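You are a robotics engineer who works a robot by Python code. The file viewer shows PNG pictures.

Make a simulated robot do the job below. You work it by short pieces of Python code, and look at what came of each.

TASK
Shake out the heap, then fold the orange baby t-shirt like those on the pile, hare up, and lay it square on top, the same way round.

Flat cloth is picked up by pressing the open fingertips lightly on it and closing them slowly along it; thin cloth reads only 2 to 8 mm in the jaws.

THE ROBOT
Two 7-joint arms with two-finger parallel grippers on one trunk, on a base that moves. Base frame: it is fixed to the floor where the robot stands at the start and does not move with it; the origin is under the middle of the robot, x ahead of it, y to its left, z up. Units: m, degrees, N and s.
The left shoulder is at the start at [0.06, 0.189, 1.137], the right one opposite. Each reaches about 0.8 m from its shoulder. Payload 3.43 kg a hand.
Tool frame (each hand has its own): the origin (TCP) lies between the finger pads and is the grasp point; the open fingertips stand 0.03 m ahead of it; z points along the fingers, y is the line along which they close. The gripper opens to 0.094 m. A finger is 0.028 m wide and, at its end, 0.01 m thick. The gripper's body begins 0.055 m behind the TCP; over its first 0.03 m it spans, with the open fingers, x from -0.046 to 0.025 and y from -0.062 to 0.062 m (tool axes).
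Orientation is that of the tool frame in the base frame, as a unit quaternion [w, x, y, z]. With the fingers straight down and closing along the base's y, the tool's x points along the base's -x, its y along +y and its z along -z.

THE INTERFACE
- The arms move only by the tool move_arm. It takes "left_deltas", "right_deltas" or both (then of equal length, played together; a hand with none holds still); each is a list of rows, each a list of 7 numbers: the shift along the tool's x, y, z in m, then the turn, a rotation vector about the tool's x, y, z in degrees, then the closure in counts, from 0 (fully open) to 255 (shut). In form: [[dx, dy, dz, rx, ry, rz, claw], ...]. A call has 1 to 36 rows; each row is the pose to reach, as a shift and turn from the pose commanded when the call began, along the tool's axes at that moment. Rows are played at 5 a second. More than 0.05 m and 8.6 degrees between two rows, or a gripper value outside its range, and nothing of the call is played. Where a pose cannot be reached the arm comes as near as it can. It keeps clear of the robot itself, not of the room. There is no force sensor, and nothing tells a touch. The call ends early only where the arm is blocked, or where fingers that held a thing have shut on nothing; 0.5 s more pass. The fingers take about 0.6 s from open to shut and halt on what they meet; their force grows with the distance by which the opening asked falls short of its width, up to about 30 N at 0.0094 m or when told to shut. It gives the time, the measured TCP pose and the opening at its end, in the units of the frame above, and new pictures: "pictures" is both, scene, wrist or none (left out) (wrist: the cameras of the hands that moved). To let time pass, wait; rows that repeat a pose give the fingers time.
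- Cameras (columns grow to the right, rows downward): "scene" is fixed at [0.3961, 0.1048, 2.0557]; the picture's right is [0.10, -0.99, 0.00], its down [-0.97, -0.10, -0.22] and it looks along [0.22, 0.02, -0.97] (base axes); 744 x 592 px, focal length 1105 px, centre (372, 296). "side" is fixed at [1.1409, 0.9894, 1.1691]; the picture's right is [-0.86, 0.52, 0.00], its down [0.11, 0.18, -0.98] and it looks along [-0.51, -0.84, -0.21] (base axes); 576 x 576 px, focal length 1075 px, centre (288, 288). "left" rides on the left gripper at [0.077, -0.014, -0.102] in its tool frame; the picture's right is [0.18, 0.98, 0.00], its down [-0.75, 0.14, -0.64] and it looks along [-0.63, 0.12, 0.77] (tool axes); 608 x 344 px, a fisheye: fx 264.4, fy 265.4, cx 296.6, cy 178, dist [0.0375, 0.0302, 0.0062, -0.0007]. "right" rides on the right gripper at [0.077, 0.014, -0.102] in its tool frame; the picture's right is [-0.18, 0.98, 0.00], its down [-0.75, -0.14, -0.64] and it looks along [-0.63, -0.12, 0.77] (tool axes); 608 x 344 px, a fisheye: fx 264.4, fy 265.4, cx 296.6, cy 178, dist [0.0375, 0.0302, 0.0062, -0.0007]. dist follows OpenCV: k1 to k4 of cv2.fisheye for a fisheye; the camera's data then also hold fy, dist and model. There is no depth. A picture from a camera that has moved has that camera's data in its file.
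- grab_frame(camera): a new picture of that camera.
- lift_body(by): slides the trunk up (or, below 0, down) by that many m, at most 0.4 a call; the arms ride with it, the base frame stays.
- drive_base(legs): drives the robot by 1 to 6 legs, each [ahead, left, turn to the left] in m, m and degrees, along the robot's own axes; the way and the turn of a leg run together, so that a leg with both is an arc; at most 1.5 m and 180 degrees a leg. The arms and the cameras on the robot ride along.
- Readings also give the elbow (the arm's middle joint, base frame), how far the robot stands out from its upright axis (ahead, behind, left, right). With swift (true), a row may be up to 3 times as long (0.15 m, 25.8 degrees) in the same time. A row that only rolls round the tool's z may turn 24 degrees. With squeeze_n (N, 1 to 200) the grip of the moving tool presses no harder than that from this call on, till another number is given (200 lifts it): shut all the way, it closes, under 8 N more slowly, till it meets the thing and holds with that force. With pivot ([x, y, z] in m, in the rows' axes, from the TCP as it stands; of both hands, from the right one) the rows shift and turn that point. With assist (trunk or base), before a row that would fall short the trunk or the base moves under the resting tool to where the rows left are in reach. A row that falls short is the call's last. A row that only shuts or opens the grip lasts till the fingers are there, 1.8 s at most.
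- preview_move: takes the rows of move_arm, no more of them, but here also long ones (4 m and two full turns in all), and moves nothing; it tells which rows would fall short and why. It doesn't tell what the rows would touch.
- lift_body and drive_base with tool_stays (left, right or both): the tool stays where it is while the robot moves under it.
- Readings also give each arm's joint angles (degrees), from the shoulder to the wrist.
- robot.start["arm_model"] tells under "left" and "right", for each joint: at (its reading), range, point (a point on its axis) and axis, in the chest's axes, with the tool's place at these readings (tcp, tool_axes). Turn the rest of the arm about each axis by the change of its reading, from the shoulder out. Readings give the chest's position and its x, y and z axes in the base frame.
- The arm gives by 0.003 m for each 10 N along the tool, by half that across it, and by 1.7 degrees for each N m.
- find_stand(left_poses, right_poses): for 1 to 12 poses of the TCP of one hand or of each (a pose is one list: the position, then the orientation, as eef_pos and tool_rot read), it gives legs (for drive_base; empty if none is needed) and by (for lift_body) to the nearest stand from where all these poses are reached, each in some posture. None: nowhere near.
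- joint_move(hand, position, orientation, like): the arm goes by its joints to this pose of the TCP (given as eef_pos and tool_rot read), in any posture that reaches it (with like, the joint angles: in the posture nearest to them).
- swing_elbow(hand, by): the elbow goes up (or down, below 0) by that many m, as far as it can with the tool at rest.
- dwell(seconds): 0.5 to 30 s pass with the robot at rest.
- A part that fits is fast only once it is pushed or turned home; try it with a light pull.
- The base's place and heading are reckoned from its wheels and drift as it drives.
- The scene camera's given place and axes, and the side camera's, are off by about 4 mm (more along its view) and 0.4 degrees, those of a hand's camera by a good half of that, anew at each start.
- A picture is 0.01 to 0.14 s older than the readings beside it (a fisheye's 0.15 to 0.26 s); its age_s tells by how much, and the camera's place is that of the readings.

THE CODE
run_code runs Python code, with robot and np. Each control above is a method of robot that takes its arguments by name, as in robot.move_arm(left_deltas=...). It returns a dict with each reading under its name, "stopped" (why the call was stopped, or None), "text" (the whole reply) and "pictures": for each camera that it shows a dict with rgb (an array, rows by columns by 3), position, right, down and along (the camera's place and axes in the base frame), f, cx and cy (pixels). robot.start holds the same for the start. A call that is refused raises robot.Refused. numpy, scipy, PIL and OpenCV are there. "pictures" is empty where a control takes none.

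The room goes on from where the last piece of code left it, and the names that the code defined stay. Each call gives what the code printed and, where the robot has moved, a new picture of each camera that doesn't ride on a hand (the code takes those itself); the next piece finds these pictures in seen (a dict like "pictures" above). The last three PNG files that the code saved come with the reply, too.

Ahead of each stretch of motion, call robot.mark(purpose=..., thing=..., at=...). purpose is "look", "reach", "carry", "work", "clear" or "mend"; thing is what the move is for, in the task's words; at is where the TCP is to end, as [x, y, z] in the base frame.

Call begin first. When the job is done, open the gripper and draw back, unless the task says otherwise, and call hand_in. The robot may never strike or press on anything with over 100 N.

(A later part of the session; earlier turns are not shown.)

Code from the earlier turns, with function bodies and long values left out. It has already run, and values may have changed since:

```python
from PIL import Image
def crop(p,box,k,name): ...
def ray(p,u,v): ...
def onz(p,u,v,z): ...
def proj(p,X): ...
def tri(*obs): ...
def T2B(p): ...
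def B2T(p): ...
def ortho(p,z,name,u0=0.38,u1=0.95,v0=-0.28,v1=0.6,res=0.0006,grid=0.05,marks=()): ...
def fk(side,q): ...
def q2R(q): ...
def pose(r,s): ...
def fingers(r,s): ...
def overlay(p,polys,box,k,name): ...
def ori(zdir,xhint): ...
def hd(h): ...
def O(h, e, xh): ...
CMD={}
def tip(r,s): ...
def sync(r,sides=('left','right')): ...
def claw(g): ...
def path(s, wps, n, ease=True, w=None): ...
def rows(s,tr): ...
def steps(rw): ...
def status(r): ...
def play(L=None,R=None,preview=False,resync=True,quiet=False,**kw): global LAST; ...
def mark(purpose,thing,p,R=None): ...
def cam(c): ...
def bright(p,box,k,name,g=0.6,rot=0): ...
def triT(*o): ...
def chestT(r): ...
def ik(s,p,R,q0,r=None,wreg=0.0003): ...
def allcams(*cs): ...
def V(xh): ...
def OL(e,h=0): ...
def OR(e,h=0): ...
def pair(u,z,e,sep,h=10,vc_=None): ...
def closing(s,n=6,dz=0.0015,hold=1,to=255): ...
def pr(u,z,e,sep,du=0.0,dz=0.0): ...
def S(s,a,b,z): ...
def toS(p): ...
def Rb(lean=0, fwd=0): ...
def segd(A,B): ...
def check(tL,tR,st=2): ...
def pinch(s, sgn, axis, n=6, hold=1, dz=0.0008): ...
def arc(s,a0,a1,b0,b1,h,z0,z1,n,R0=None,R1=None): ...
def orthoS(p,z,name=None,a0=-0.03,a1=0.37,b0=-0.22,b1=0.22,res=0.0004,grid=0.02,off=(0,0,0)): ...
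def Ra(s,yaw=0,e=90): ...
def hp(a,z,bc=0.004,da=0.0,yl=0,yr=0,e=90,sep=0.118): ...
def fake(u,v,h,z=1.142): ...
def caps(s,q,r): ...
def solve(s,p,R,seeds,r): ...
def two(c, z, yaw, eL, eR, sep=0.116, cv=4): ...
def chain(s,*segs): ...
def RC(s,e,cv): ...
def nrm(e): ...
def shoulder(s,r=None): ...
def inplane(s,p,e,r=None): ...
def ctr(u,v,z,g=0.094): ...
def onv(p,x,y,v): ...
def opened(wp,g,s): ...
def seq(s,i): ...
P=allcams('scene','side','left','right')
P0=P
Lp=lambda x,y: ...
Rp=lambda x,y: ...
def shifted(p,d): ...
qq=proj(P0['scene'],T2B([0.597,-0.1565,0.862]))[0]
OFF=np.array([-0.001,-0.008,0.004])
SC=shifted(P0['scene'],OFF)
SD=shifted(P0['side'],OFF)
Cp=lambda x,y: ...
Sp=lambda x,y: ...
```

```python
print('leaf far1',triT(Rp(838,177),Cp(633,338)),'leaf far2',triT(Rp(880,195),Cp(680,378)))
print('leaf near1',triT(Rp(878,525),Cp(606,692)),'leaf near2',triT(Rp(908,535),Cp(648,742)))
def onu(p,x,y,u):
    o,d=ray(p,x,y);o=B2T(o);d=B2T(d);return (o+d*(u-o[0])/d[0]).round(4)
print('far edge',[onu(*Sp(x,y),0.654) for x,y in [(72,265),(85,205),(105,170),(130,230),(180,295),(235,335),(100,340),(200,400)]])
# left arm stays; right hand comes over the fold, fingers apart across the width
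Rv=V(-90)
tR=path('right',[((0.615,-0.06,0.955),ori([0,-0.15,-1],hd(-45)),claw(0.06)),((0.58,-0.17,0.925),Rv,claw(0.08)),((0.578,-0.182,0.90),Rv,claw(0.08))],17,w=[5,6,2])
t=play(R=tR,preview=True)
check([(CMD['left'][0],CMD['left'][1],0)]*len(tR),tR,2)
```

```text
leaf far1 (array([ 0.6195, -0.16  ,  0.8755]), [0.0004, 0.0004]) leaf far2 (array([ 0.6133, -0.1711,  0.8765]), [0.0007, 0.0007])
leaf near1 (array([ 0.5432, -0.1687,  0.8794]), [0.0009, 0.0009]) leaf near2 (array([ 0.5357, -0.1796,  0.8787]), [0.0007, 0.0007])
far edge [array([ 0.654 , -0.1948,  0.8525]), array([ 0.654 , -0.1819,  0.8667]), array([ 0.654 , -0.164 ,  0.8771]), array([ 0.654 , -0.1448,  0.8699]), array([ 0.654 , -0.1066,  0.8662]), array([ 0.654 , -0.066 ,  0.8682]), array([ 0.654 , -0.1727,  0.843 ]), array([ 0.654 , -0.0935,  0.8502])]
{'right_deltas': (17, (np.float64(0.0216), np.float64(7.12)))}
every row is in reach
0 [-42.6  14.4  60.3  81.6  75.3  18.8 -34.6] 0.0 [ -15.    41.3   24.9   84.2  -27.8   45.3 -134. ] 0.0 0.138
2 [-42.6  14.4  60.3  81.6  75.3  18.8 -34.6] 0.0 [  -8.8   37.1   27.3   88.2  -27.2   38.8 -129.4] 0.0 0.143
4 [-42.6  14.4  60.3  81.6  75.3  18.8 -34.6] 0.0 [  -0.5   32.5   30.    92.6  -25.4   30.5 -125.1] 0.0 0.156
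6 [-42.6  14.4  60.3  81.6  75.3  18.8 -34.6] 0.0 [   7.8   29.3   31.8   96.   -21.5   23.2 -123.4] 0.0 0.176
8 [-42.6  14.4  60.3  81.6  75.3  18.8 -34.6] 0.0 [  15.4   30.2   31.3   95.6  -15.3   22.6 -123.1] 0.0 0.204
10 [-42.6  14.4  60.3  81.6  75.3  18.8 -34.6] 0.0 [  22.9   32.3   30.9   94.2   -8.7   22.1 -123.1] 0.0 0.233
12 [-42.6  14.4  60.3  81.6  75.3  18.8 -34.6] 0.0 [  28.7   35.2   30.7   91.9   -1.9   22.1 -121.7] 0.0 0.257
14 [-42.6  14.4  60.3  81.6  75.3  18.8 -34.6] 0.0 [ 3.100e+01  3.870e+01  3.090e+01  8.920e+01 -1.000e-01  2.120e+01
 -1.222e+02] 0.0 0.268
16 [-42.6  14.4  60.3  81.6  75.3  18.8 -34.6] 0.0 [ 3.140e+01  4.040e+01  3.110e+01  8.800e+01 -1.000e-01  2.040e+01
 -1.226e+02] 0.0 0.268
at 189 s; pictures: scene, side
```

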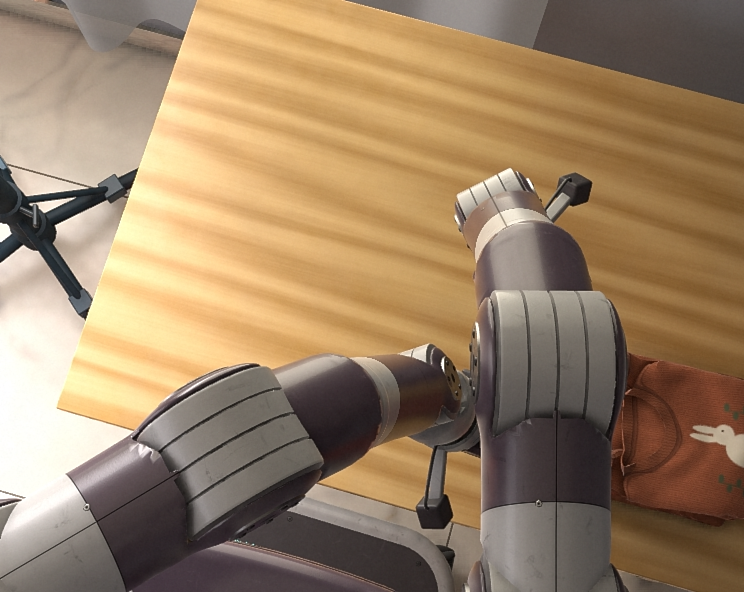

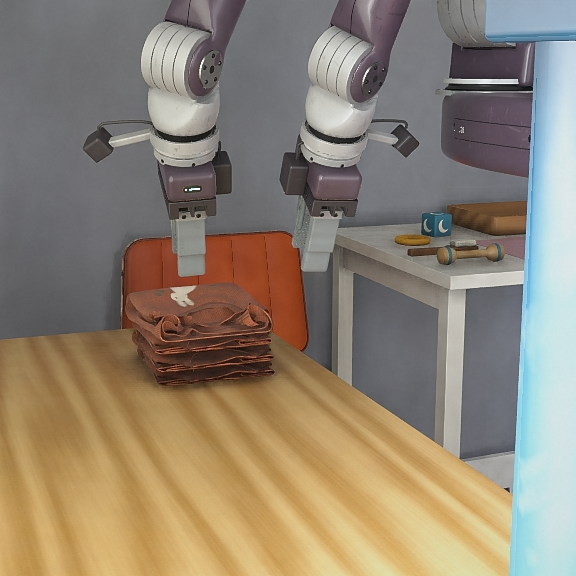

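```python
tR=path('right',[((0.615,-0.06,0.955),ori([0,-0.15,-1],hd(-45)),claw(0.06)),((0.58,-0.165,0.925),Rv,claw(0.084)),((0.578,-0.177,0.895),Rv,claw(0.084))],17,w=[5,6,2])
mark('reach','top half of the folded t-shirt',tR[-1][0],Rv)
r=play(R=tR)
P1=allcams('scene','side','left','right')
bright(P1['side'],(90,230,320,400),4.8,'a.png',0.8)
bright(P1['right'],(0,0,608,344),2,'b.png',0.7)
a=ortho(P1['right'],0.86,None,0.44,0.72,-0.27,0.04,0.0005,0.02)
d=ortho(shifted(P1['scene'],OFF),0.862,None,0.44,0.72,-0.27,0.04,0.0005,0.02)
Image.fromarray(np.hstack([a,d])).save('c.png')
```

```text
right err mm [-1.1 -0.2 -0.3] deg 0.21
left tip [0.5042 0.0667 0.9552] z [ 0.004 -0.435 -0.9  ] x [-0.993  0.107 -0.057] gap 0.0355 q [-42.8, 14.1, 60.4, 81.7, 75.5, 18.7, -34.7]
right tip [ 0.5769 -0.1772  0.8947] z [-0.003 -0.    -1.   ] x [-0.002 -1.     0.   ] gap 0.0851 q [30.8, 40.8, 31.2, 88.7, -0.3, 19.4, -121.6]
t 193.1 stopped None chest [0.193 0.219 1.238]
at 193 s; pictures: scene, side, a.png, b.png, c.png
```

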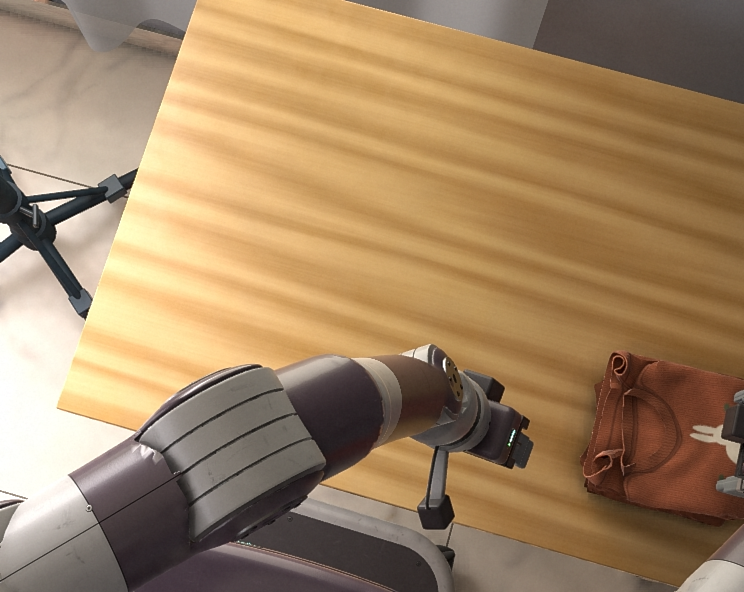

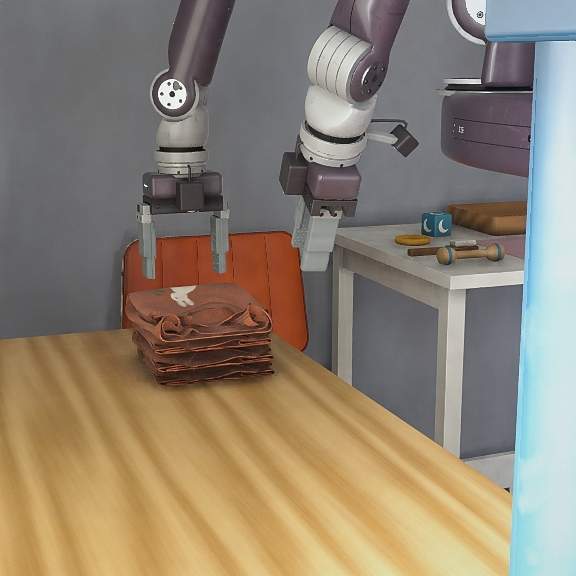

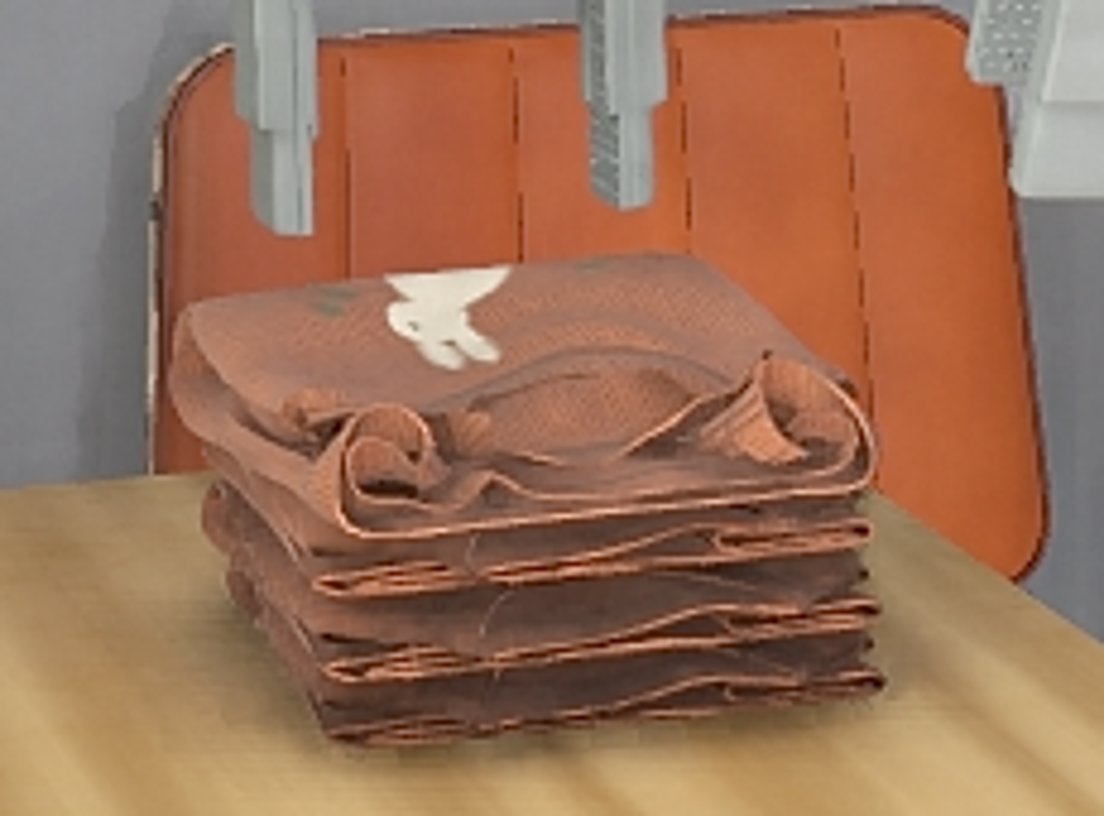

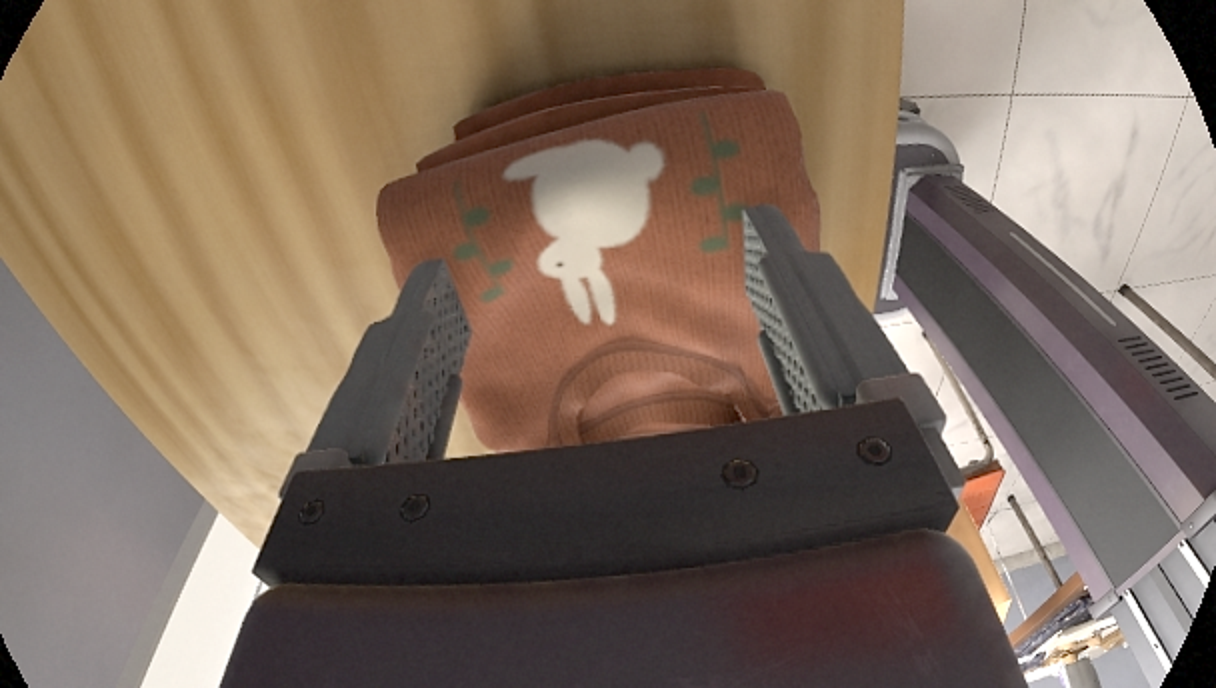

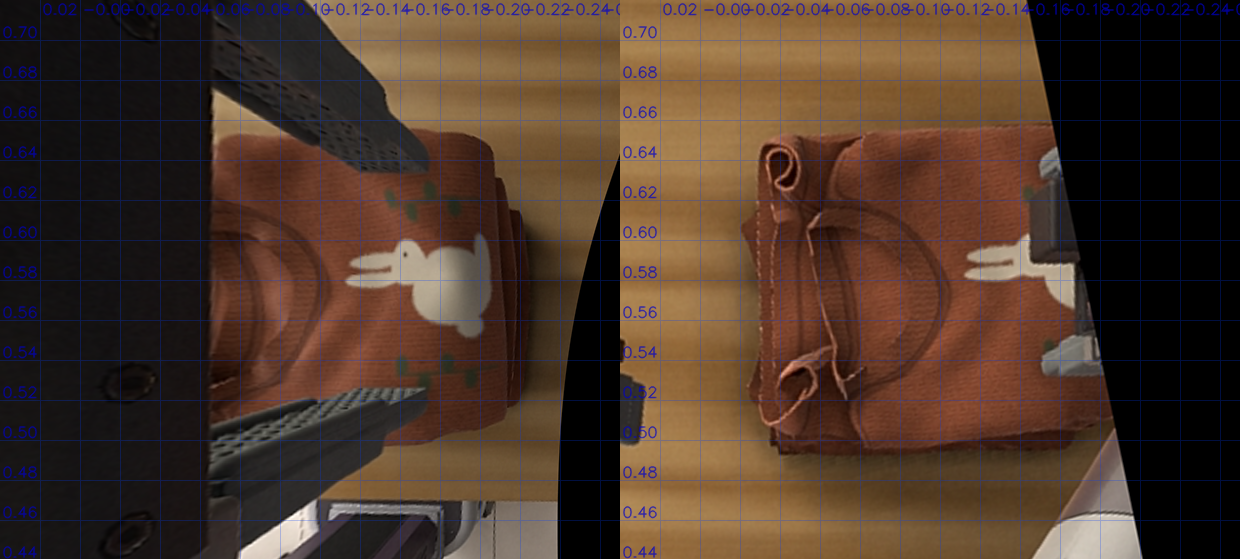

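```python
tR=path('right',[((0.578,-0.184,0.875),Rv,None),((0.578,-0.182,0.864),Rv,None),((0.578,-0.166,0.863),Rv,None)],10,w=[2,2,3.5])
mark('work','top half of the folded t-shirt',tR[-1][0],Rv)
r=play(R=tR)
def look():
    P=allcams('scene','side','left','right')
    bright(P['side'],(90,230,320,400),4.8,'a.png',0.8)
    bright(P['right'],(100,0,508,260),2.6,'b.png',0.7)
    a=ortho(P['right'],0.86,None,0.44,0.72,-0.27,0.04,0.0005,0.02)
    d=ortho(shifted(P['scene'],OFF),0.862,None,0.44,0.72,-0.27,0.04,0.0005,0.02)
    Image.fromarray(np.hstack([a,d])).save('c.png')
    return P
P2=look()
```

```text
right err mm [-0.2  0.2  0.1] deg 0.17
left tip [0.5042 0.0667 0.9552] z [ 0.004 -0.435 -0.9  ] x [-0.993  0.107 -0.057] gap 0.0355 q [-42.8, 14.1, 60.4, 81.7, 75.5, 18.6, -34.7]
right tip [ 0.5778 -0.1658  0.8631] z [ 0.001  0.002 -1.   ] x [-0.002 -1.    -0.002] gap 0.0818 q [29.5, 45.1, 32.6, 86.5, 0.6, 15.6, -121.1]
t 195.6 stopped None chest [0.193 0.219 1.238]
at 196 s; pictures: scene, side, a.png, b.png, c.png
```

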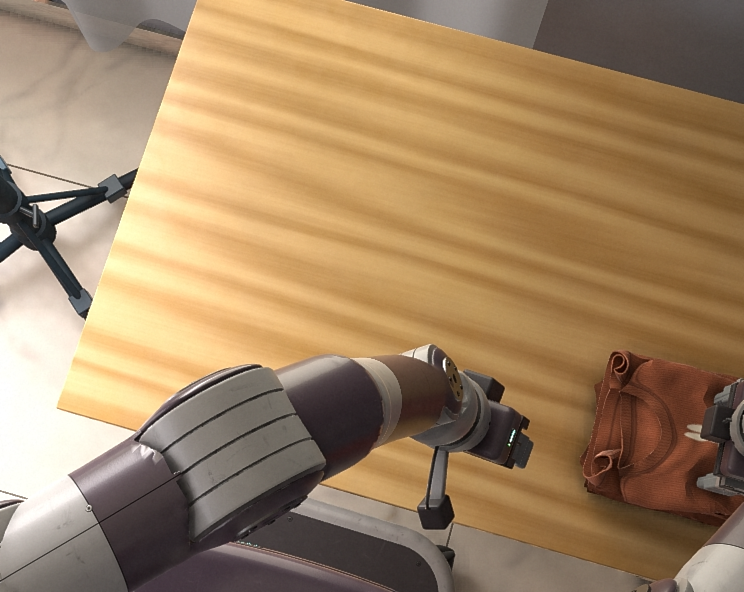

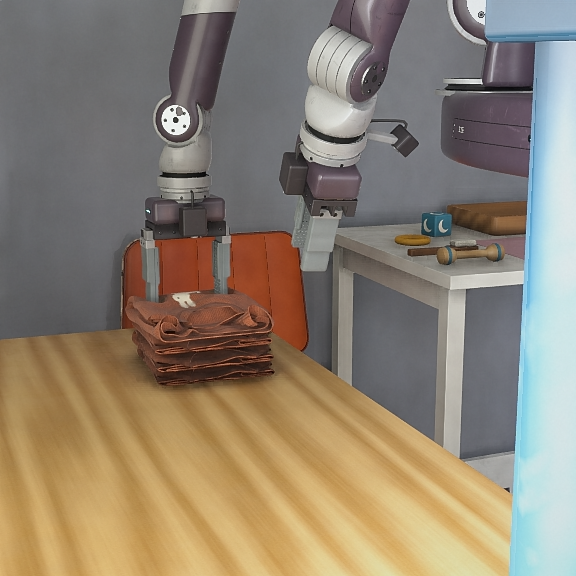

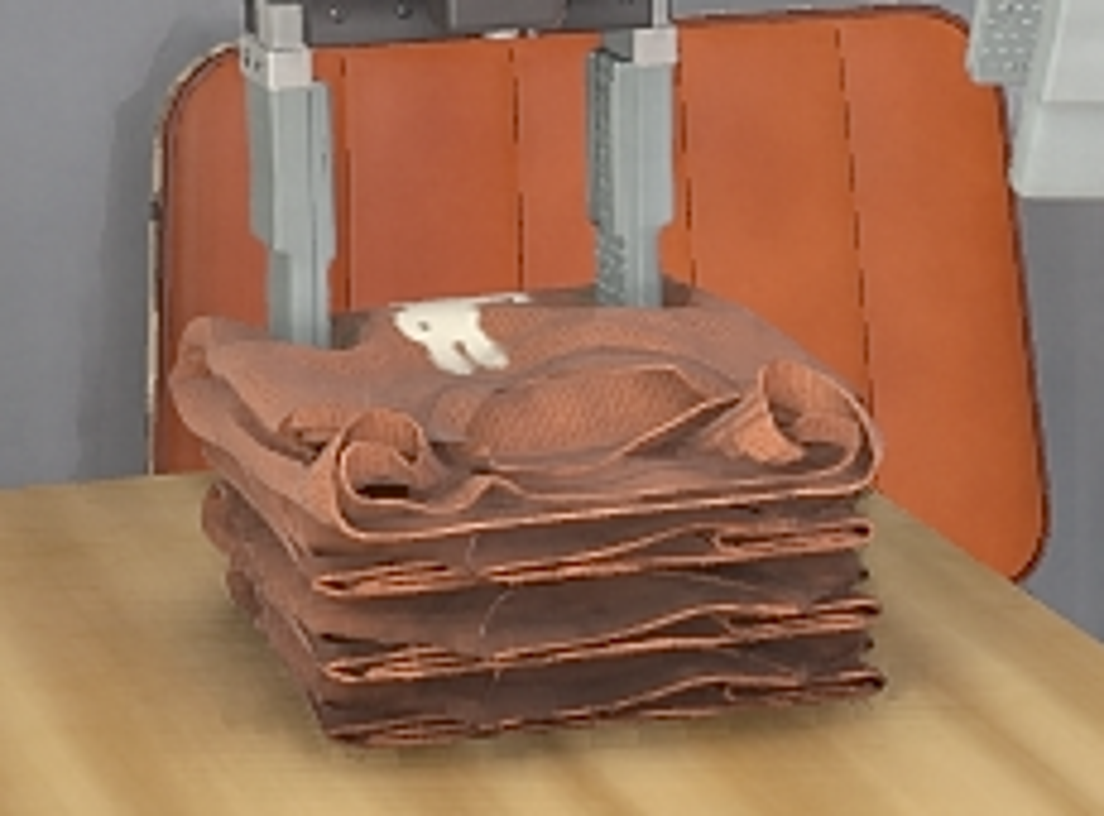

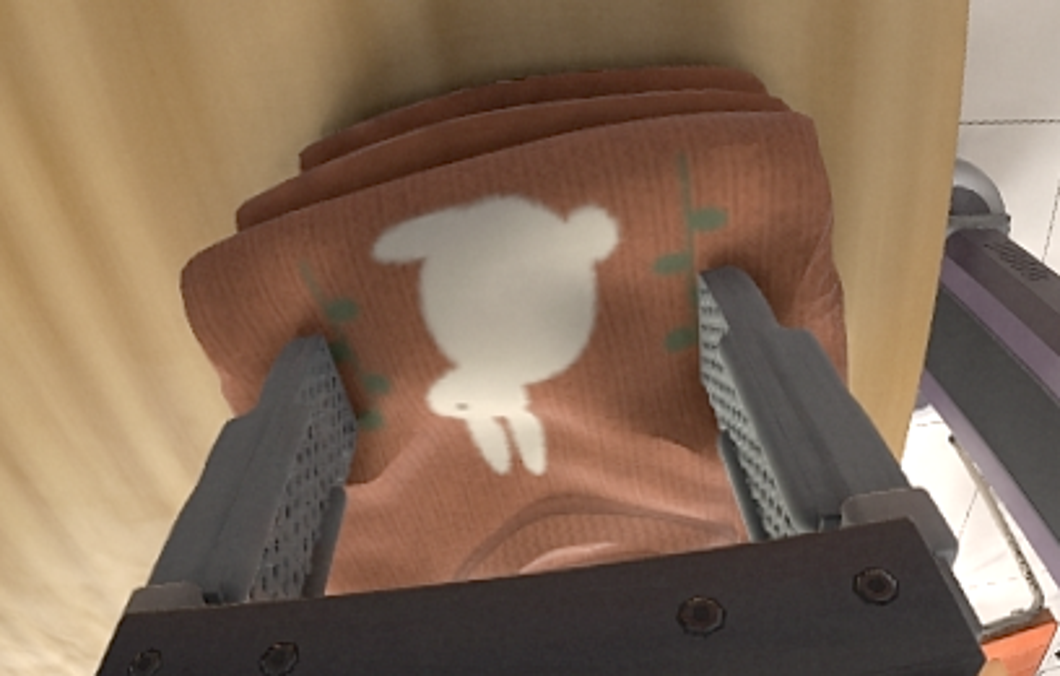

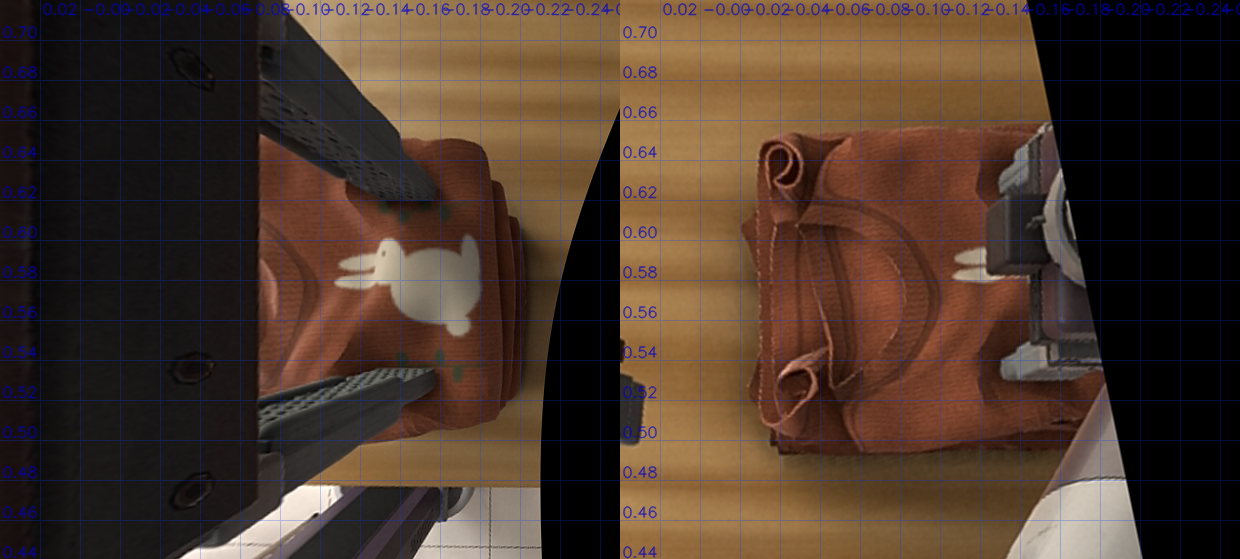

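```python
tR=path('right',[((0.578,-0.146,0.861),Rv,None)],7)
mark('work','top half of the folded t-shirt',tR[-1][0],Rv)
r=play(R=tR)
P3=look()
bright(P3['left'],(130,20,300,190),5,'b.png',0.65)
```

```text
right err mm [ 0.2 -0.3  0.5] deg 0.17
left tip [0.5042 0.0667 0.9552] z [ 0.004 -0.435 -0.9  ] x [-0.993  0.107 -0.057] gap 0.0355 q [-42.8, 14.1, 60.4, 81.7, 75.5, 18.6, -34.7]
right tip [ 0.5782 -0.1463  0.8615] z [-0.001 -0.002 -1.   ] x [-0.002 -1.     0.002] gap 0.0847 q [26.7, 44.2, 33.7, 88.0, -0.9, 14.1, -117.0]
t 198.0 stopped None chest [0.193 0.219 1.238]
at 198 s; pictures: scene, side, a.png, c.png, b.png
```

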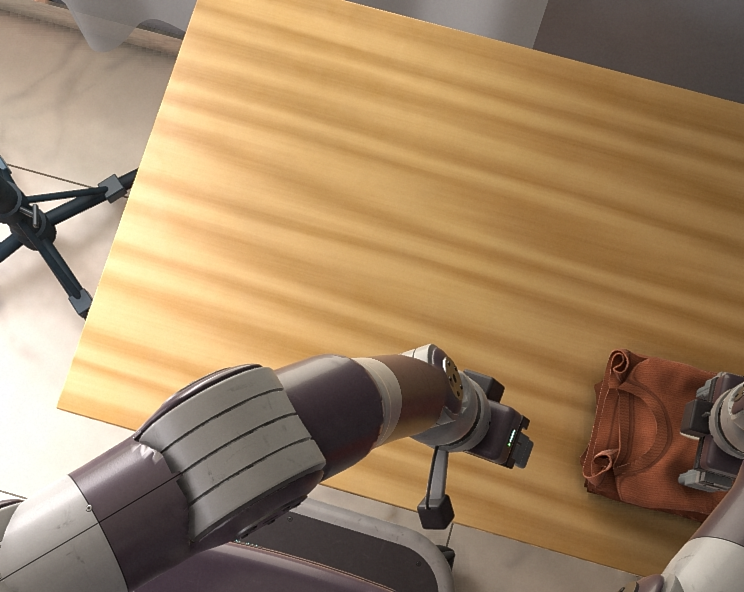

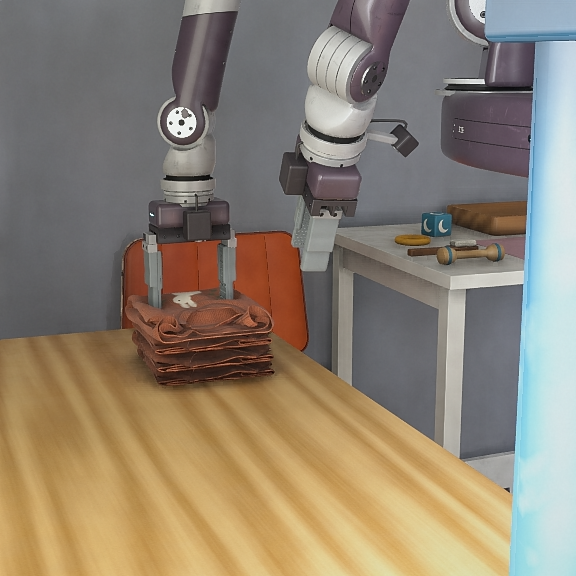

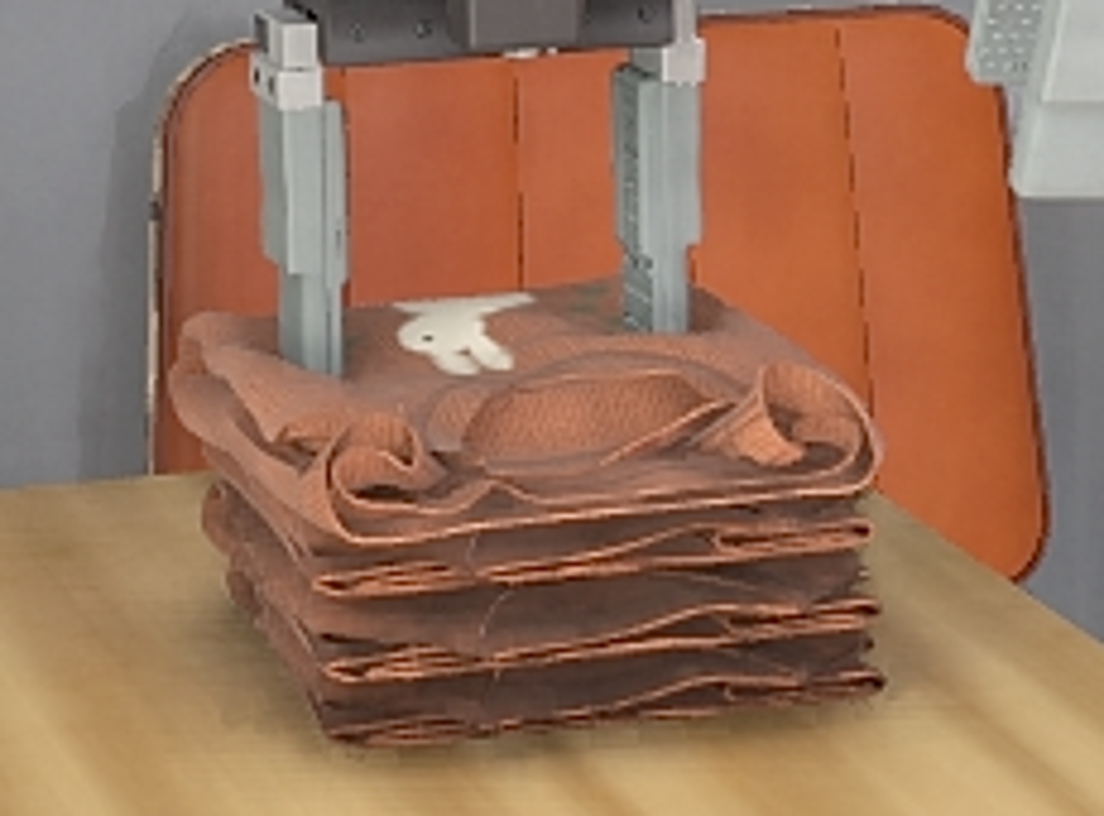

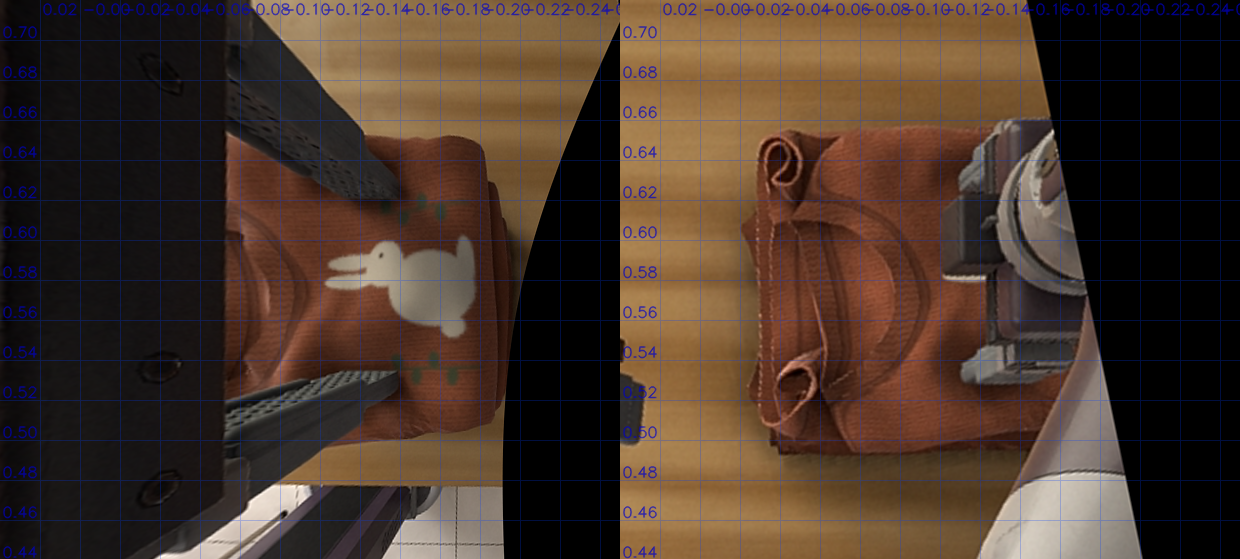

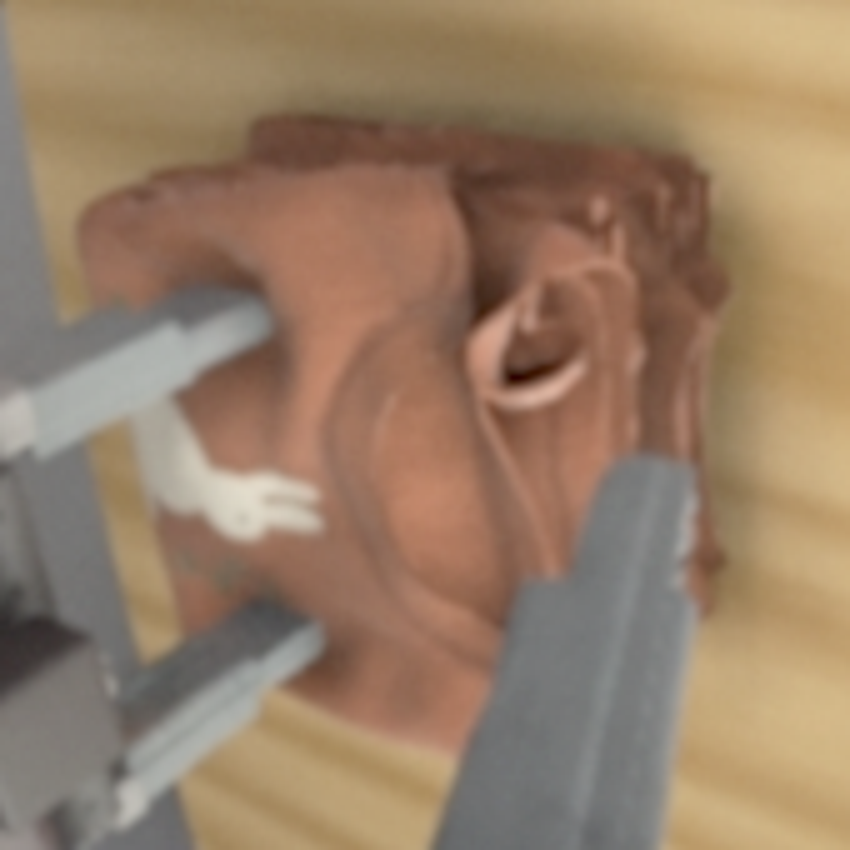

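```python
Rw=V(180)
tR=path('right',[((0.578,-0.146,0.885),Rv,claw(0.084)),((0.573,-0.115,0.905),V(-135),claw(0.055)),((0.569,-0.072,0.895),Rw,claw(0.032))],19,w=[2,6,6])
t=play(R=tR,preview=True)
check([(CMD['left'][0],CMD['left'][1],0)]*len(tR),tR,3)
```

```text
{'right_deltas': (19, (np.float64(0.0099), np.float64(6.36)))}
every row is in reach
0 [-42.4  14.3  60.5  81.6  75.5  18.8 -34.9] 0.0 [  26.5   44.    33.6   88.    -0.8   14.3 -116.9] 0.0 0.239
3 [-42.4  14.3  60.5  81.6  75.5  18.8 -34.9] 0.0 [  26.5   40.1   33.    90.7   -0.3   16.1 -115. ] 0.0 0.238
6 [-42.4  14.3  60.5  81.6  75.5  18.8 -34.9] 0.0 [ 25.3  37.4  33.3  93.1  -0.3  16.2 -94.6] 0.0 0.228
9 [-42.4  14.3  60.5  81.6  75.5  18.8 -34.9] 0.0 [ 23.   35.1  34.2  95.4  -0.4  15.3 -73.2] 0.0 0.211
12 [-42.4  14.3  60.5  81.6  75.5  18.8 -34.9] 0.0 [ 20.7  34.1  35.1  96.8  -0.4  14.  -51.8] 0.0 0.195
15 [-42.4  14.3  60.5  81.6  75.5  18.8 -34.9] 0.0 [ 17.9  33.8  36.2  97.7  -0.5  12.3 -29.9] 0.0 0.177
18 [-42.4  14.3  60.5  81.6  75.5  18.8 -34.9] 0.0 [ 16.1  34.   36.9  97.9  -0.5  11.1 -16.8] 0.0 0.166
at 198 s; pictures: scene, side
```

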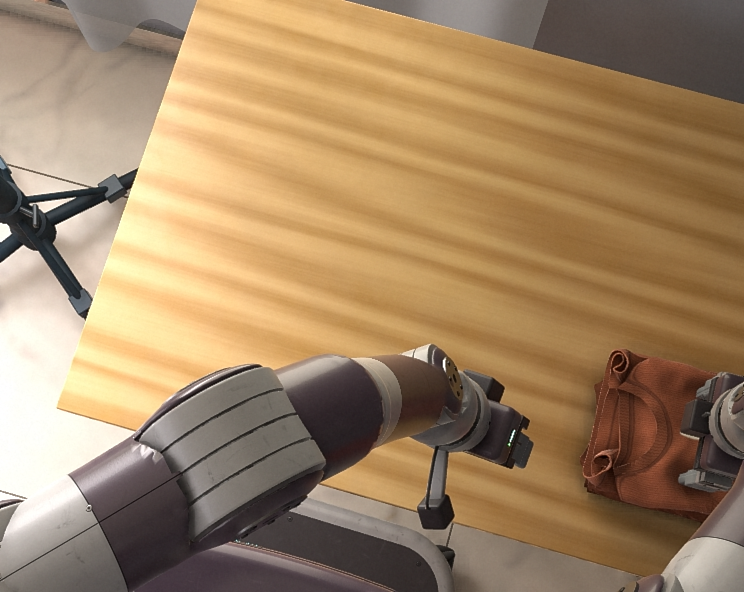

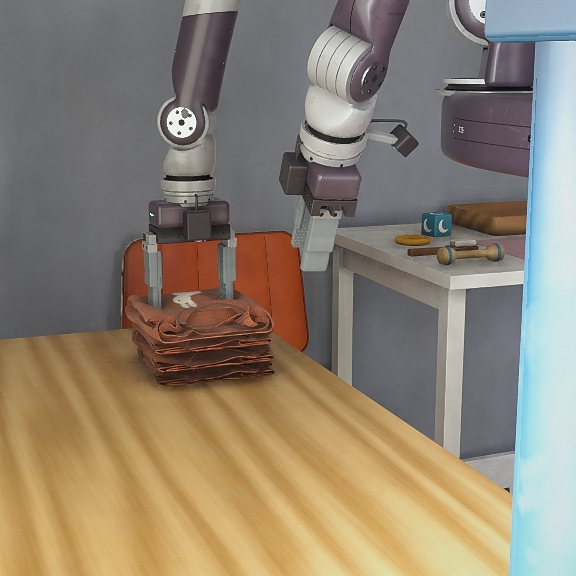

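```python
mark('reach','collar of the folded t-shirt',tR[-1][0],Rw)
r=play(R=tR)
P4=allcams('scene','side','left','right')
bright(P4['side'],(115,260,285,370),7,'a.png',0.8)
bright(P4['right'],(100,0,508,260),2.8,'b.png',0.7)
bright(P4['left'],(130,20,300,190),5,'c.png',0.65)
```

```text
right err mm [-0.5  0.3 -0.5] deg 0.28
left tip [0.5039 0.0662 0.9555] z [ 0.008 -0.433 -0.901] x [-0.992  0.108 -0.061] gap 0.0355 q [-43.1, 14.2, 60.1, 81.9, 75.3, 18.2, -34.3]
right tip [ 0.5685 -0.0717  0.8945] z [-0.002  0.004 -1.   ] x [-1.    -0.002  0.002] gap 0.0318 q [16.4, 34.2, 36.3, 98.6, 0.6, 10.9, -18.3]
t 202.0 stopped None chest [0.193 0.219 1.238]
at 202 s; pictures: scene, side, a.png, b.png, c.png
```

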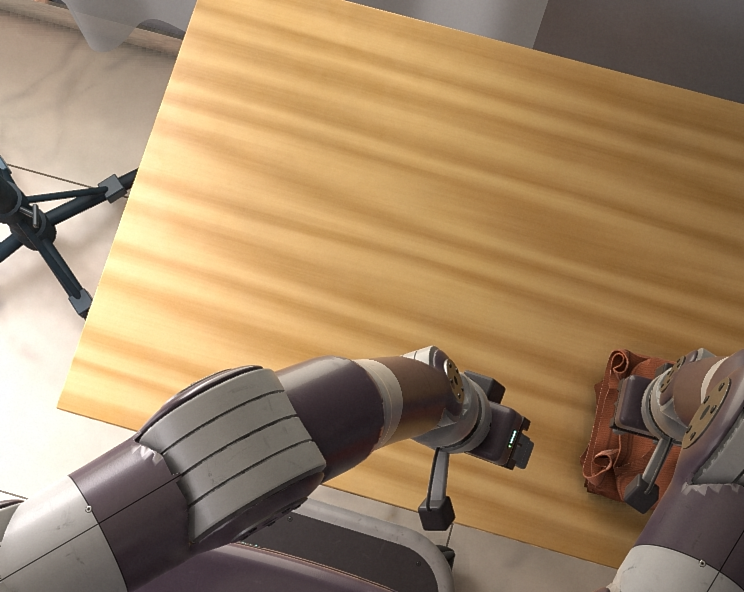

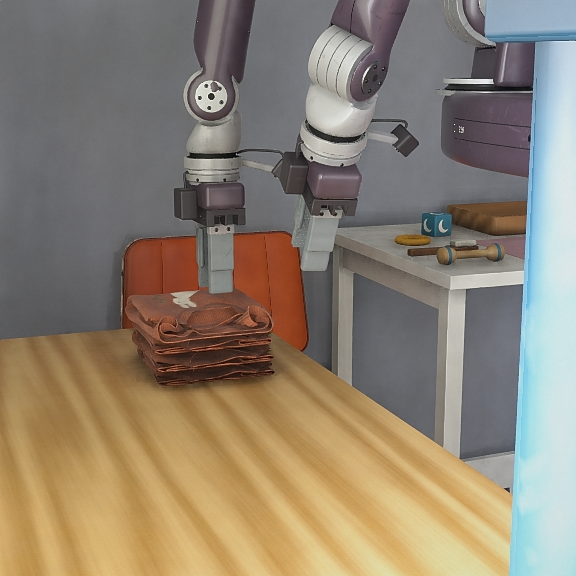

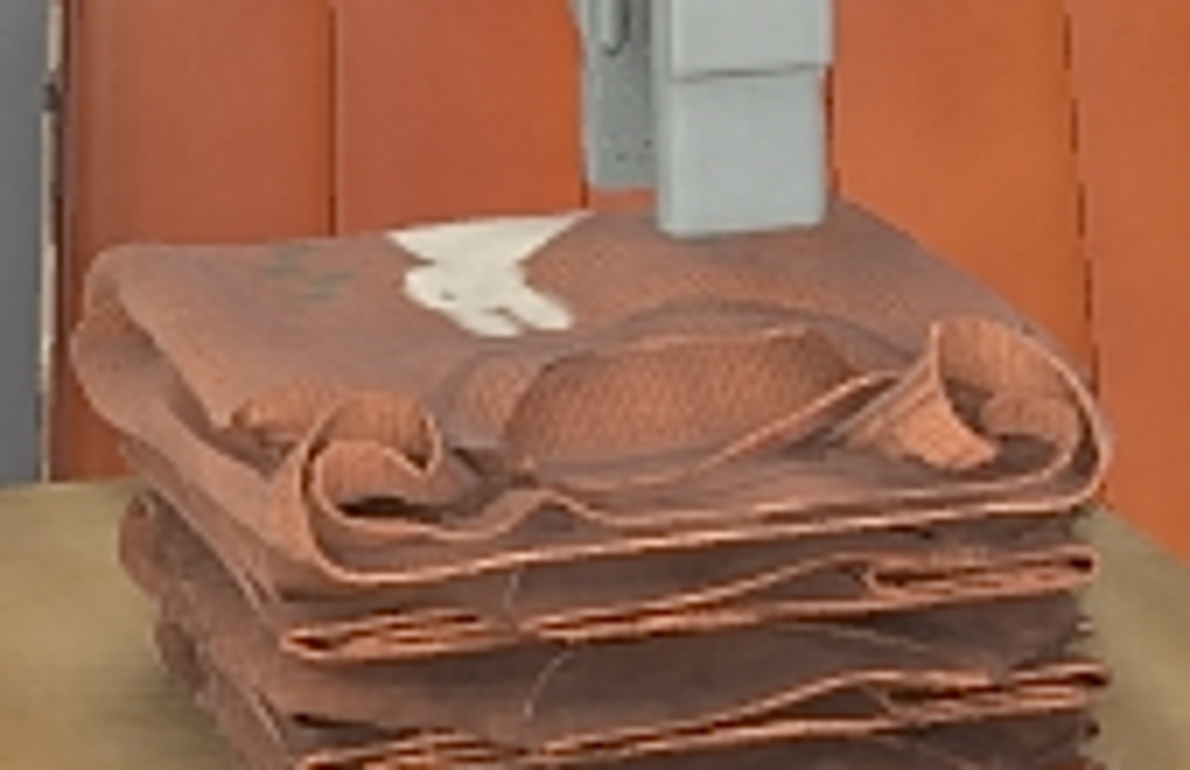

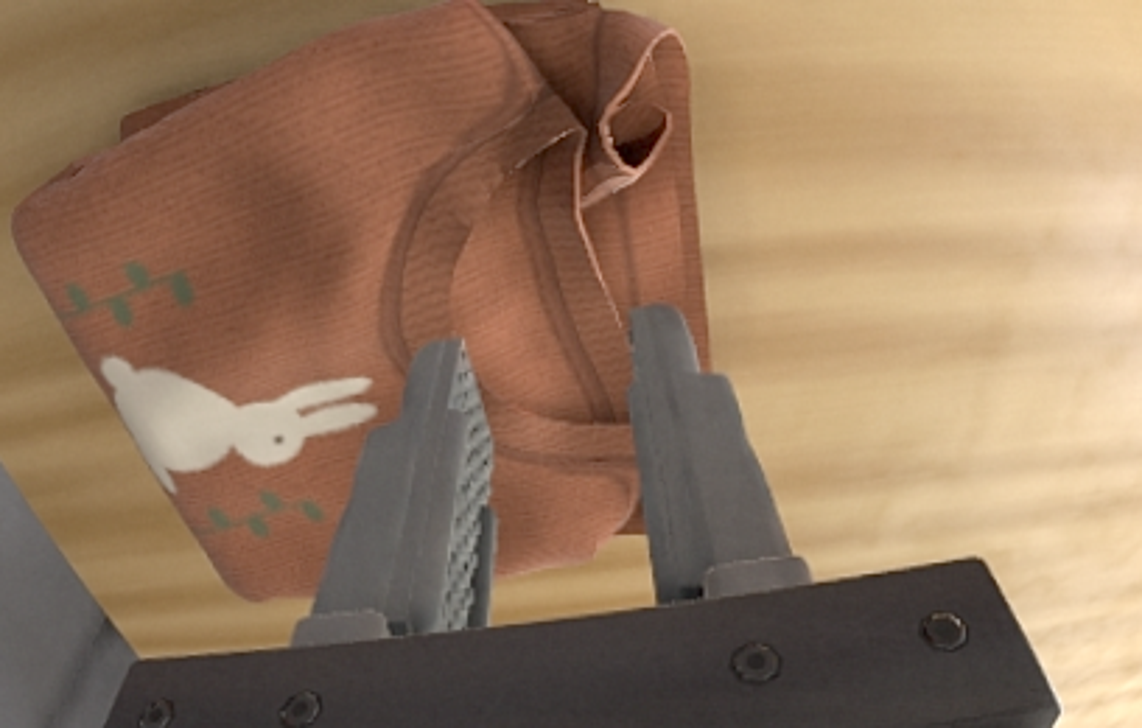

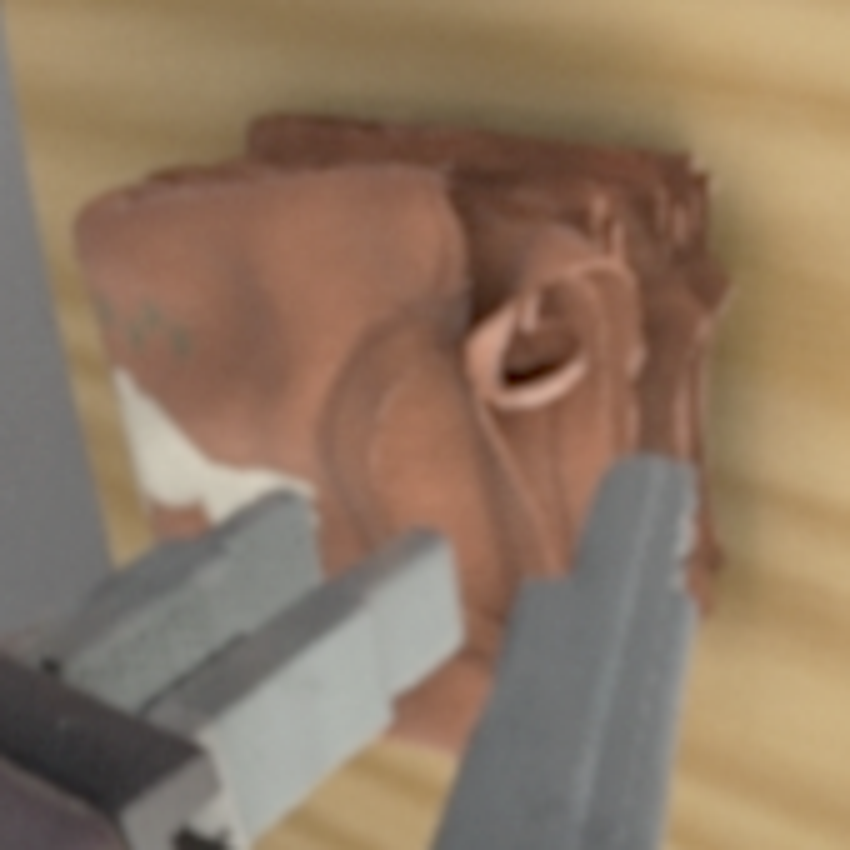

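```python
Rp=lambda x,y:(P4['right'],100+x/2.8,y/2.8)
SD=shifted(P4['side'],OFF);Sp=lambda x,y:(SD,115+x/7,260+y/7)
def curve3(ptsA,fa,ptsB,fb):
    B=np.array(ptsB,float);t=np.linspace(0,len(B)-1,80);B=np.stack([np.interp(t,np.arange(len(B)),B[:,k]) for k in (0,1)],1)
    out=[]
    for a in ptsA:
        best=min((triT(fa(*a),fb(*b)) for b in B),key=lambda z:z[1][0]);out.append(best)
    return out
print('eye',triT(Rp(278,440),Sp(447,294)),'ear',triT(Rp(372,383),Sp(570,318)))
for o in curve3([(582,135),(577,205),(597,270),(620,328)],Rp,[(520,470),(600,490),(680,470),(720,455),(800,415),(865,378),(900,375)],Sp): print('back edge',o)
for o in curve3([(520,163),(470,228),(452,290),(455,335)],Rp,[(505,430),(540,375),(620,340),(700,335),(810,330),(850,365)],Sp): print('front band inner',o)
for o in curve3([(690,100),(697,220),(705,300)],Rp,[(370,580),(600,548),(850,520),(1060,508)],Sp): print('hem',o)
a=ortho(P4['right'],0.855,None,0.48,0.68,-0.22,-0.01,0.00025,0.01);Image.fromarray(a).save('a.png')
overlay(SD,fingers(r,'right'),(170,240,260,340),8,'b.png')
```

```text
eye (array([ 0.5919, -0.1537,  0.8636]), [0.0007, 0.0007]) ear (array([ 0.5785, -0.12  ,  0.8656]), [0.0001, 0.0001])
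back edge (array([ 0.532 , -0.0591,  0.8638]), [0.0038, 0.0038])
back edge (array([ 0.5442, -0.0615,  0.863 ]), [0.0001, 0.0001])
back edge (array([ 0.564 , -0.0596,  0.8551]), [0.0001, 0.0001])
back edge (array([ 0.5825, -0.0561,  0.8514]), [0.0001, 0.0001])
front band inner (array([ 0.5363, -0.0736,  0.8625]), [0.004, 0.004])
front band inner (array([ 0.5435, -0.0854,  0.8676]), [0.0001, 0.0001])
front band inner (array([ 0.5575, -0.0932,  0.8667]), [0.0, 0.0])
front band inner (array([ 0.5694, -0.0955,  0.8665]), [0.0001, 0.0001])
hem (array([ 0.5279, -0.0312,  0.8459]), [0.0, 0.0])
hem (array([ 0.5583, -0.0328,  0.8463]), [0.0004, 0.0004])
hem (array([ 0.5809, -0.0325,  0.846 ]), [0.0002, 0.0002])
at 202 s; pictures: a.png, b.png
```

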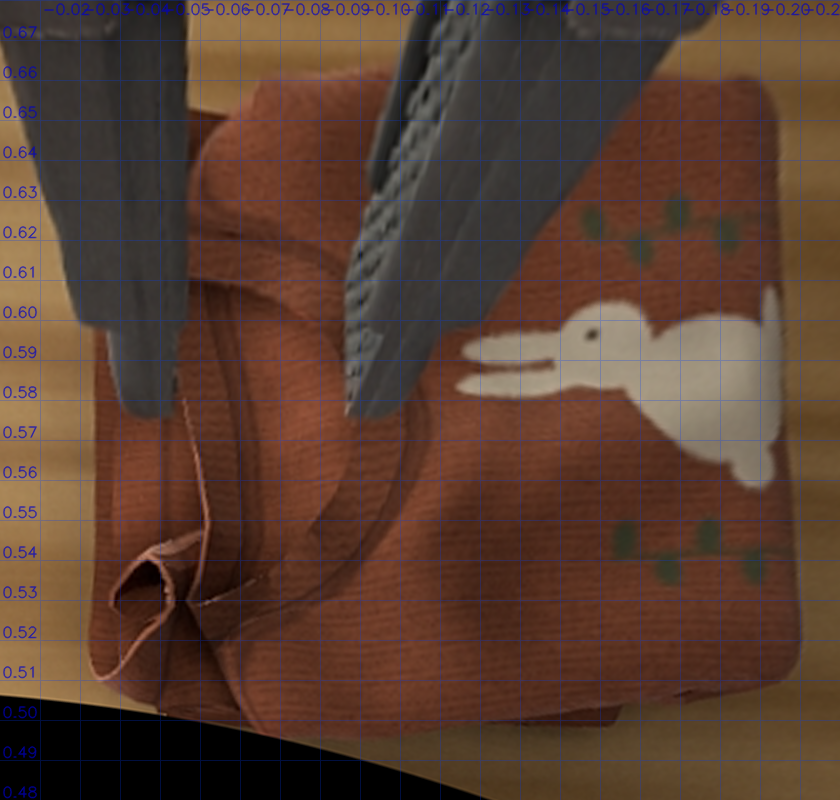

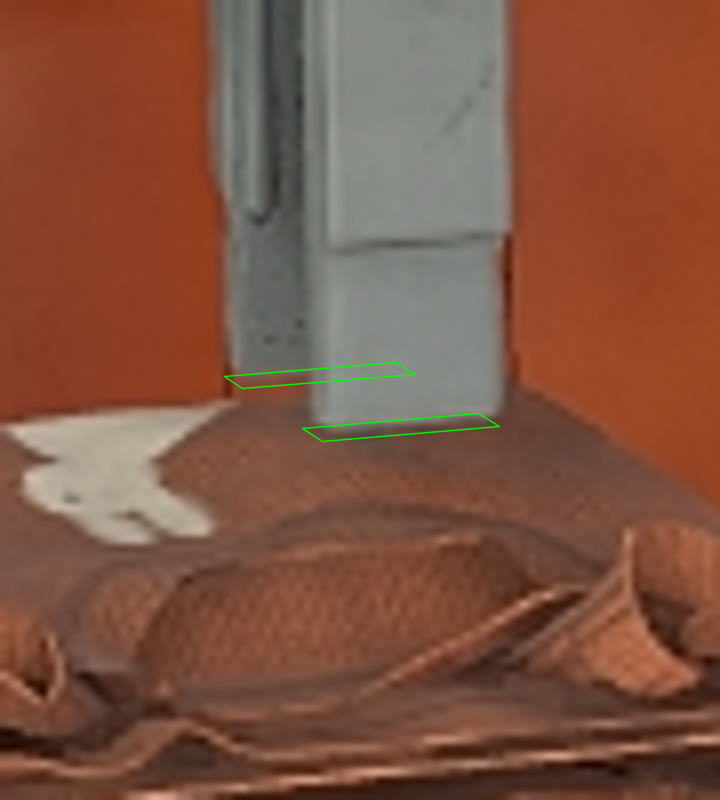

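```python
tl=np.radians(5);Rt=ori([0,np.sin(tl),-np.cos(tl)],hd(180));yv=np.array([0,np.cos(tl),np.sin(tl)])
Bp=np.array([0.5665,-0.083,0.847])
tR=path('right',[(Bp+yv*0.0155+[0,0,0.018],Rt,None),(Bp+yv*0.0155,Rt,None)],8,w=[1,1])
mark('reach','collar of the folded t-shirt',tR[-1][0],Rt)
r=play(R=tR)
def look2():
    P=allcams('scene','side','left','right')
    bright(P['side'],(115,250,285,360),7,'a.png',0.8)
    bright(P['right'],(150,20,470,240),3.5,'b.png',0.7)
    bright(P['left'],(130,20,300,190),5,'c.png',0.65)
    return P
P5=look2()
```

```text
right err mm [-0.1 -0.4  1.4] deg 0.38
left tip [0.5039 0.0664 0.9556] z [ 0.008 -0.433 -0.901] x [-0.992  0.108 -0.061] gap 0.0355 q [-43.1, 14.2, 60.2, 81.9, 75.3, 18.3, -34.4]
right tip [ 0.5664 -0.0679  0.8497] z [-0.002  0.084 -0.996] x [-1.    -0.006  0.001] gap 0.0318 q [18.9, 39.2, 43.7, 88.2, 23.1, 11.4, -43.2]
t 203.9 stopped None chest [0.193 0.219 1.238]
at 204 s; pictures: scene, side, a.png, b.png, c.png
```

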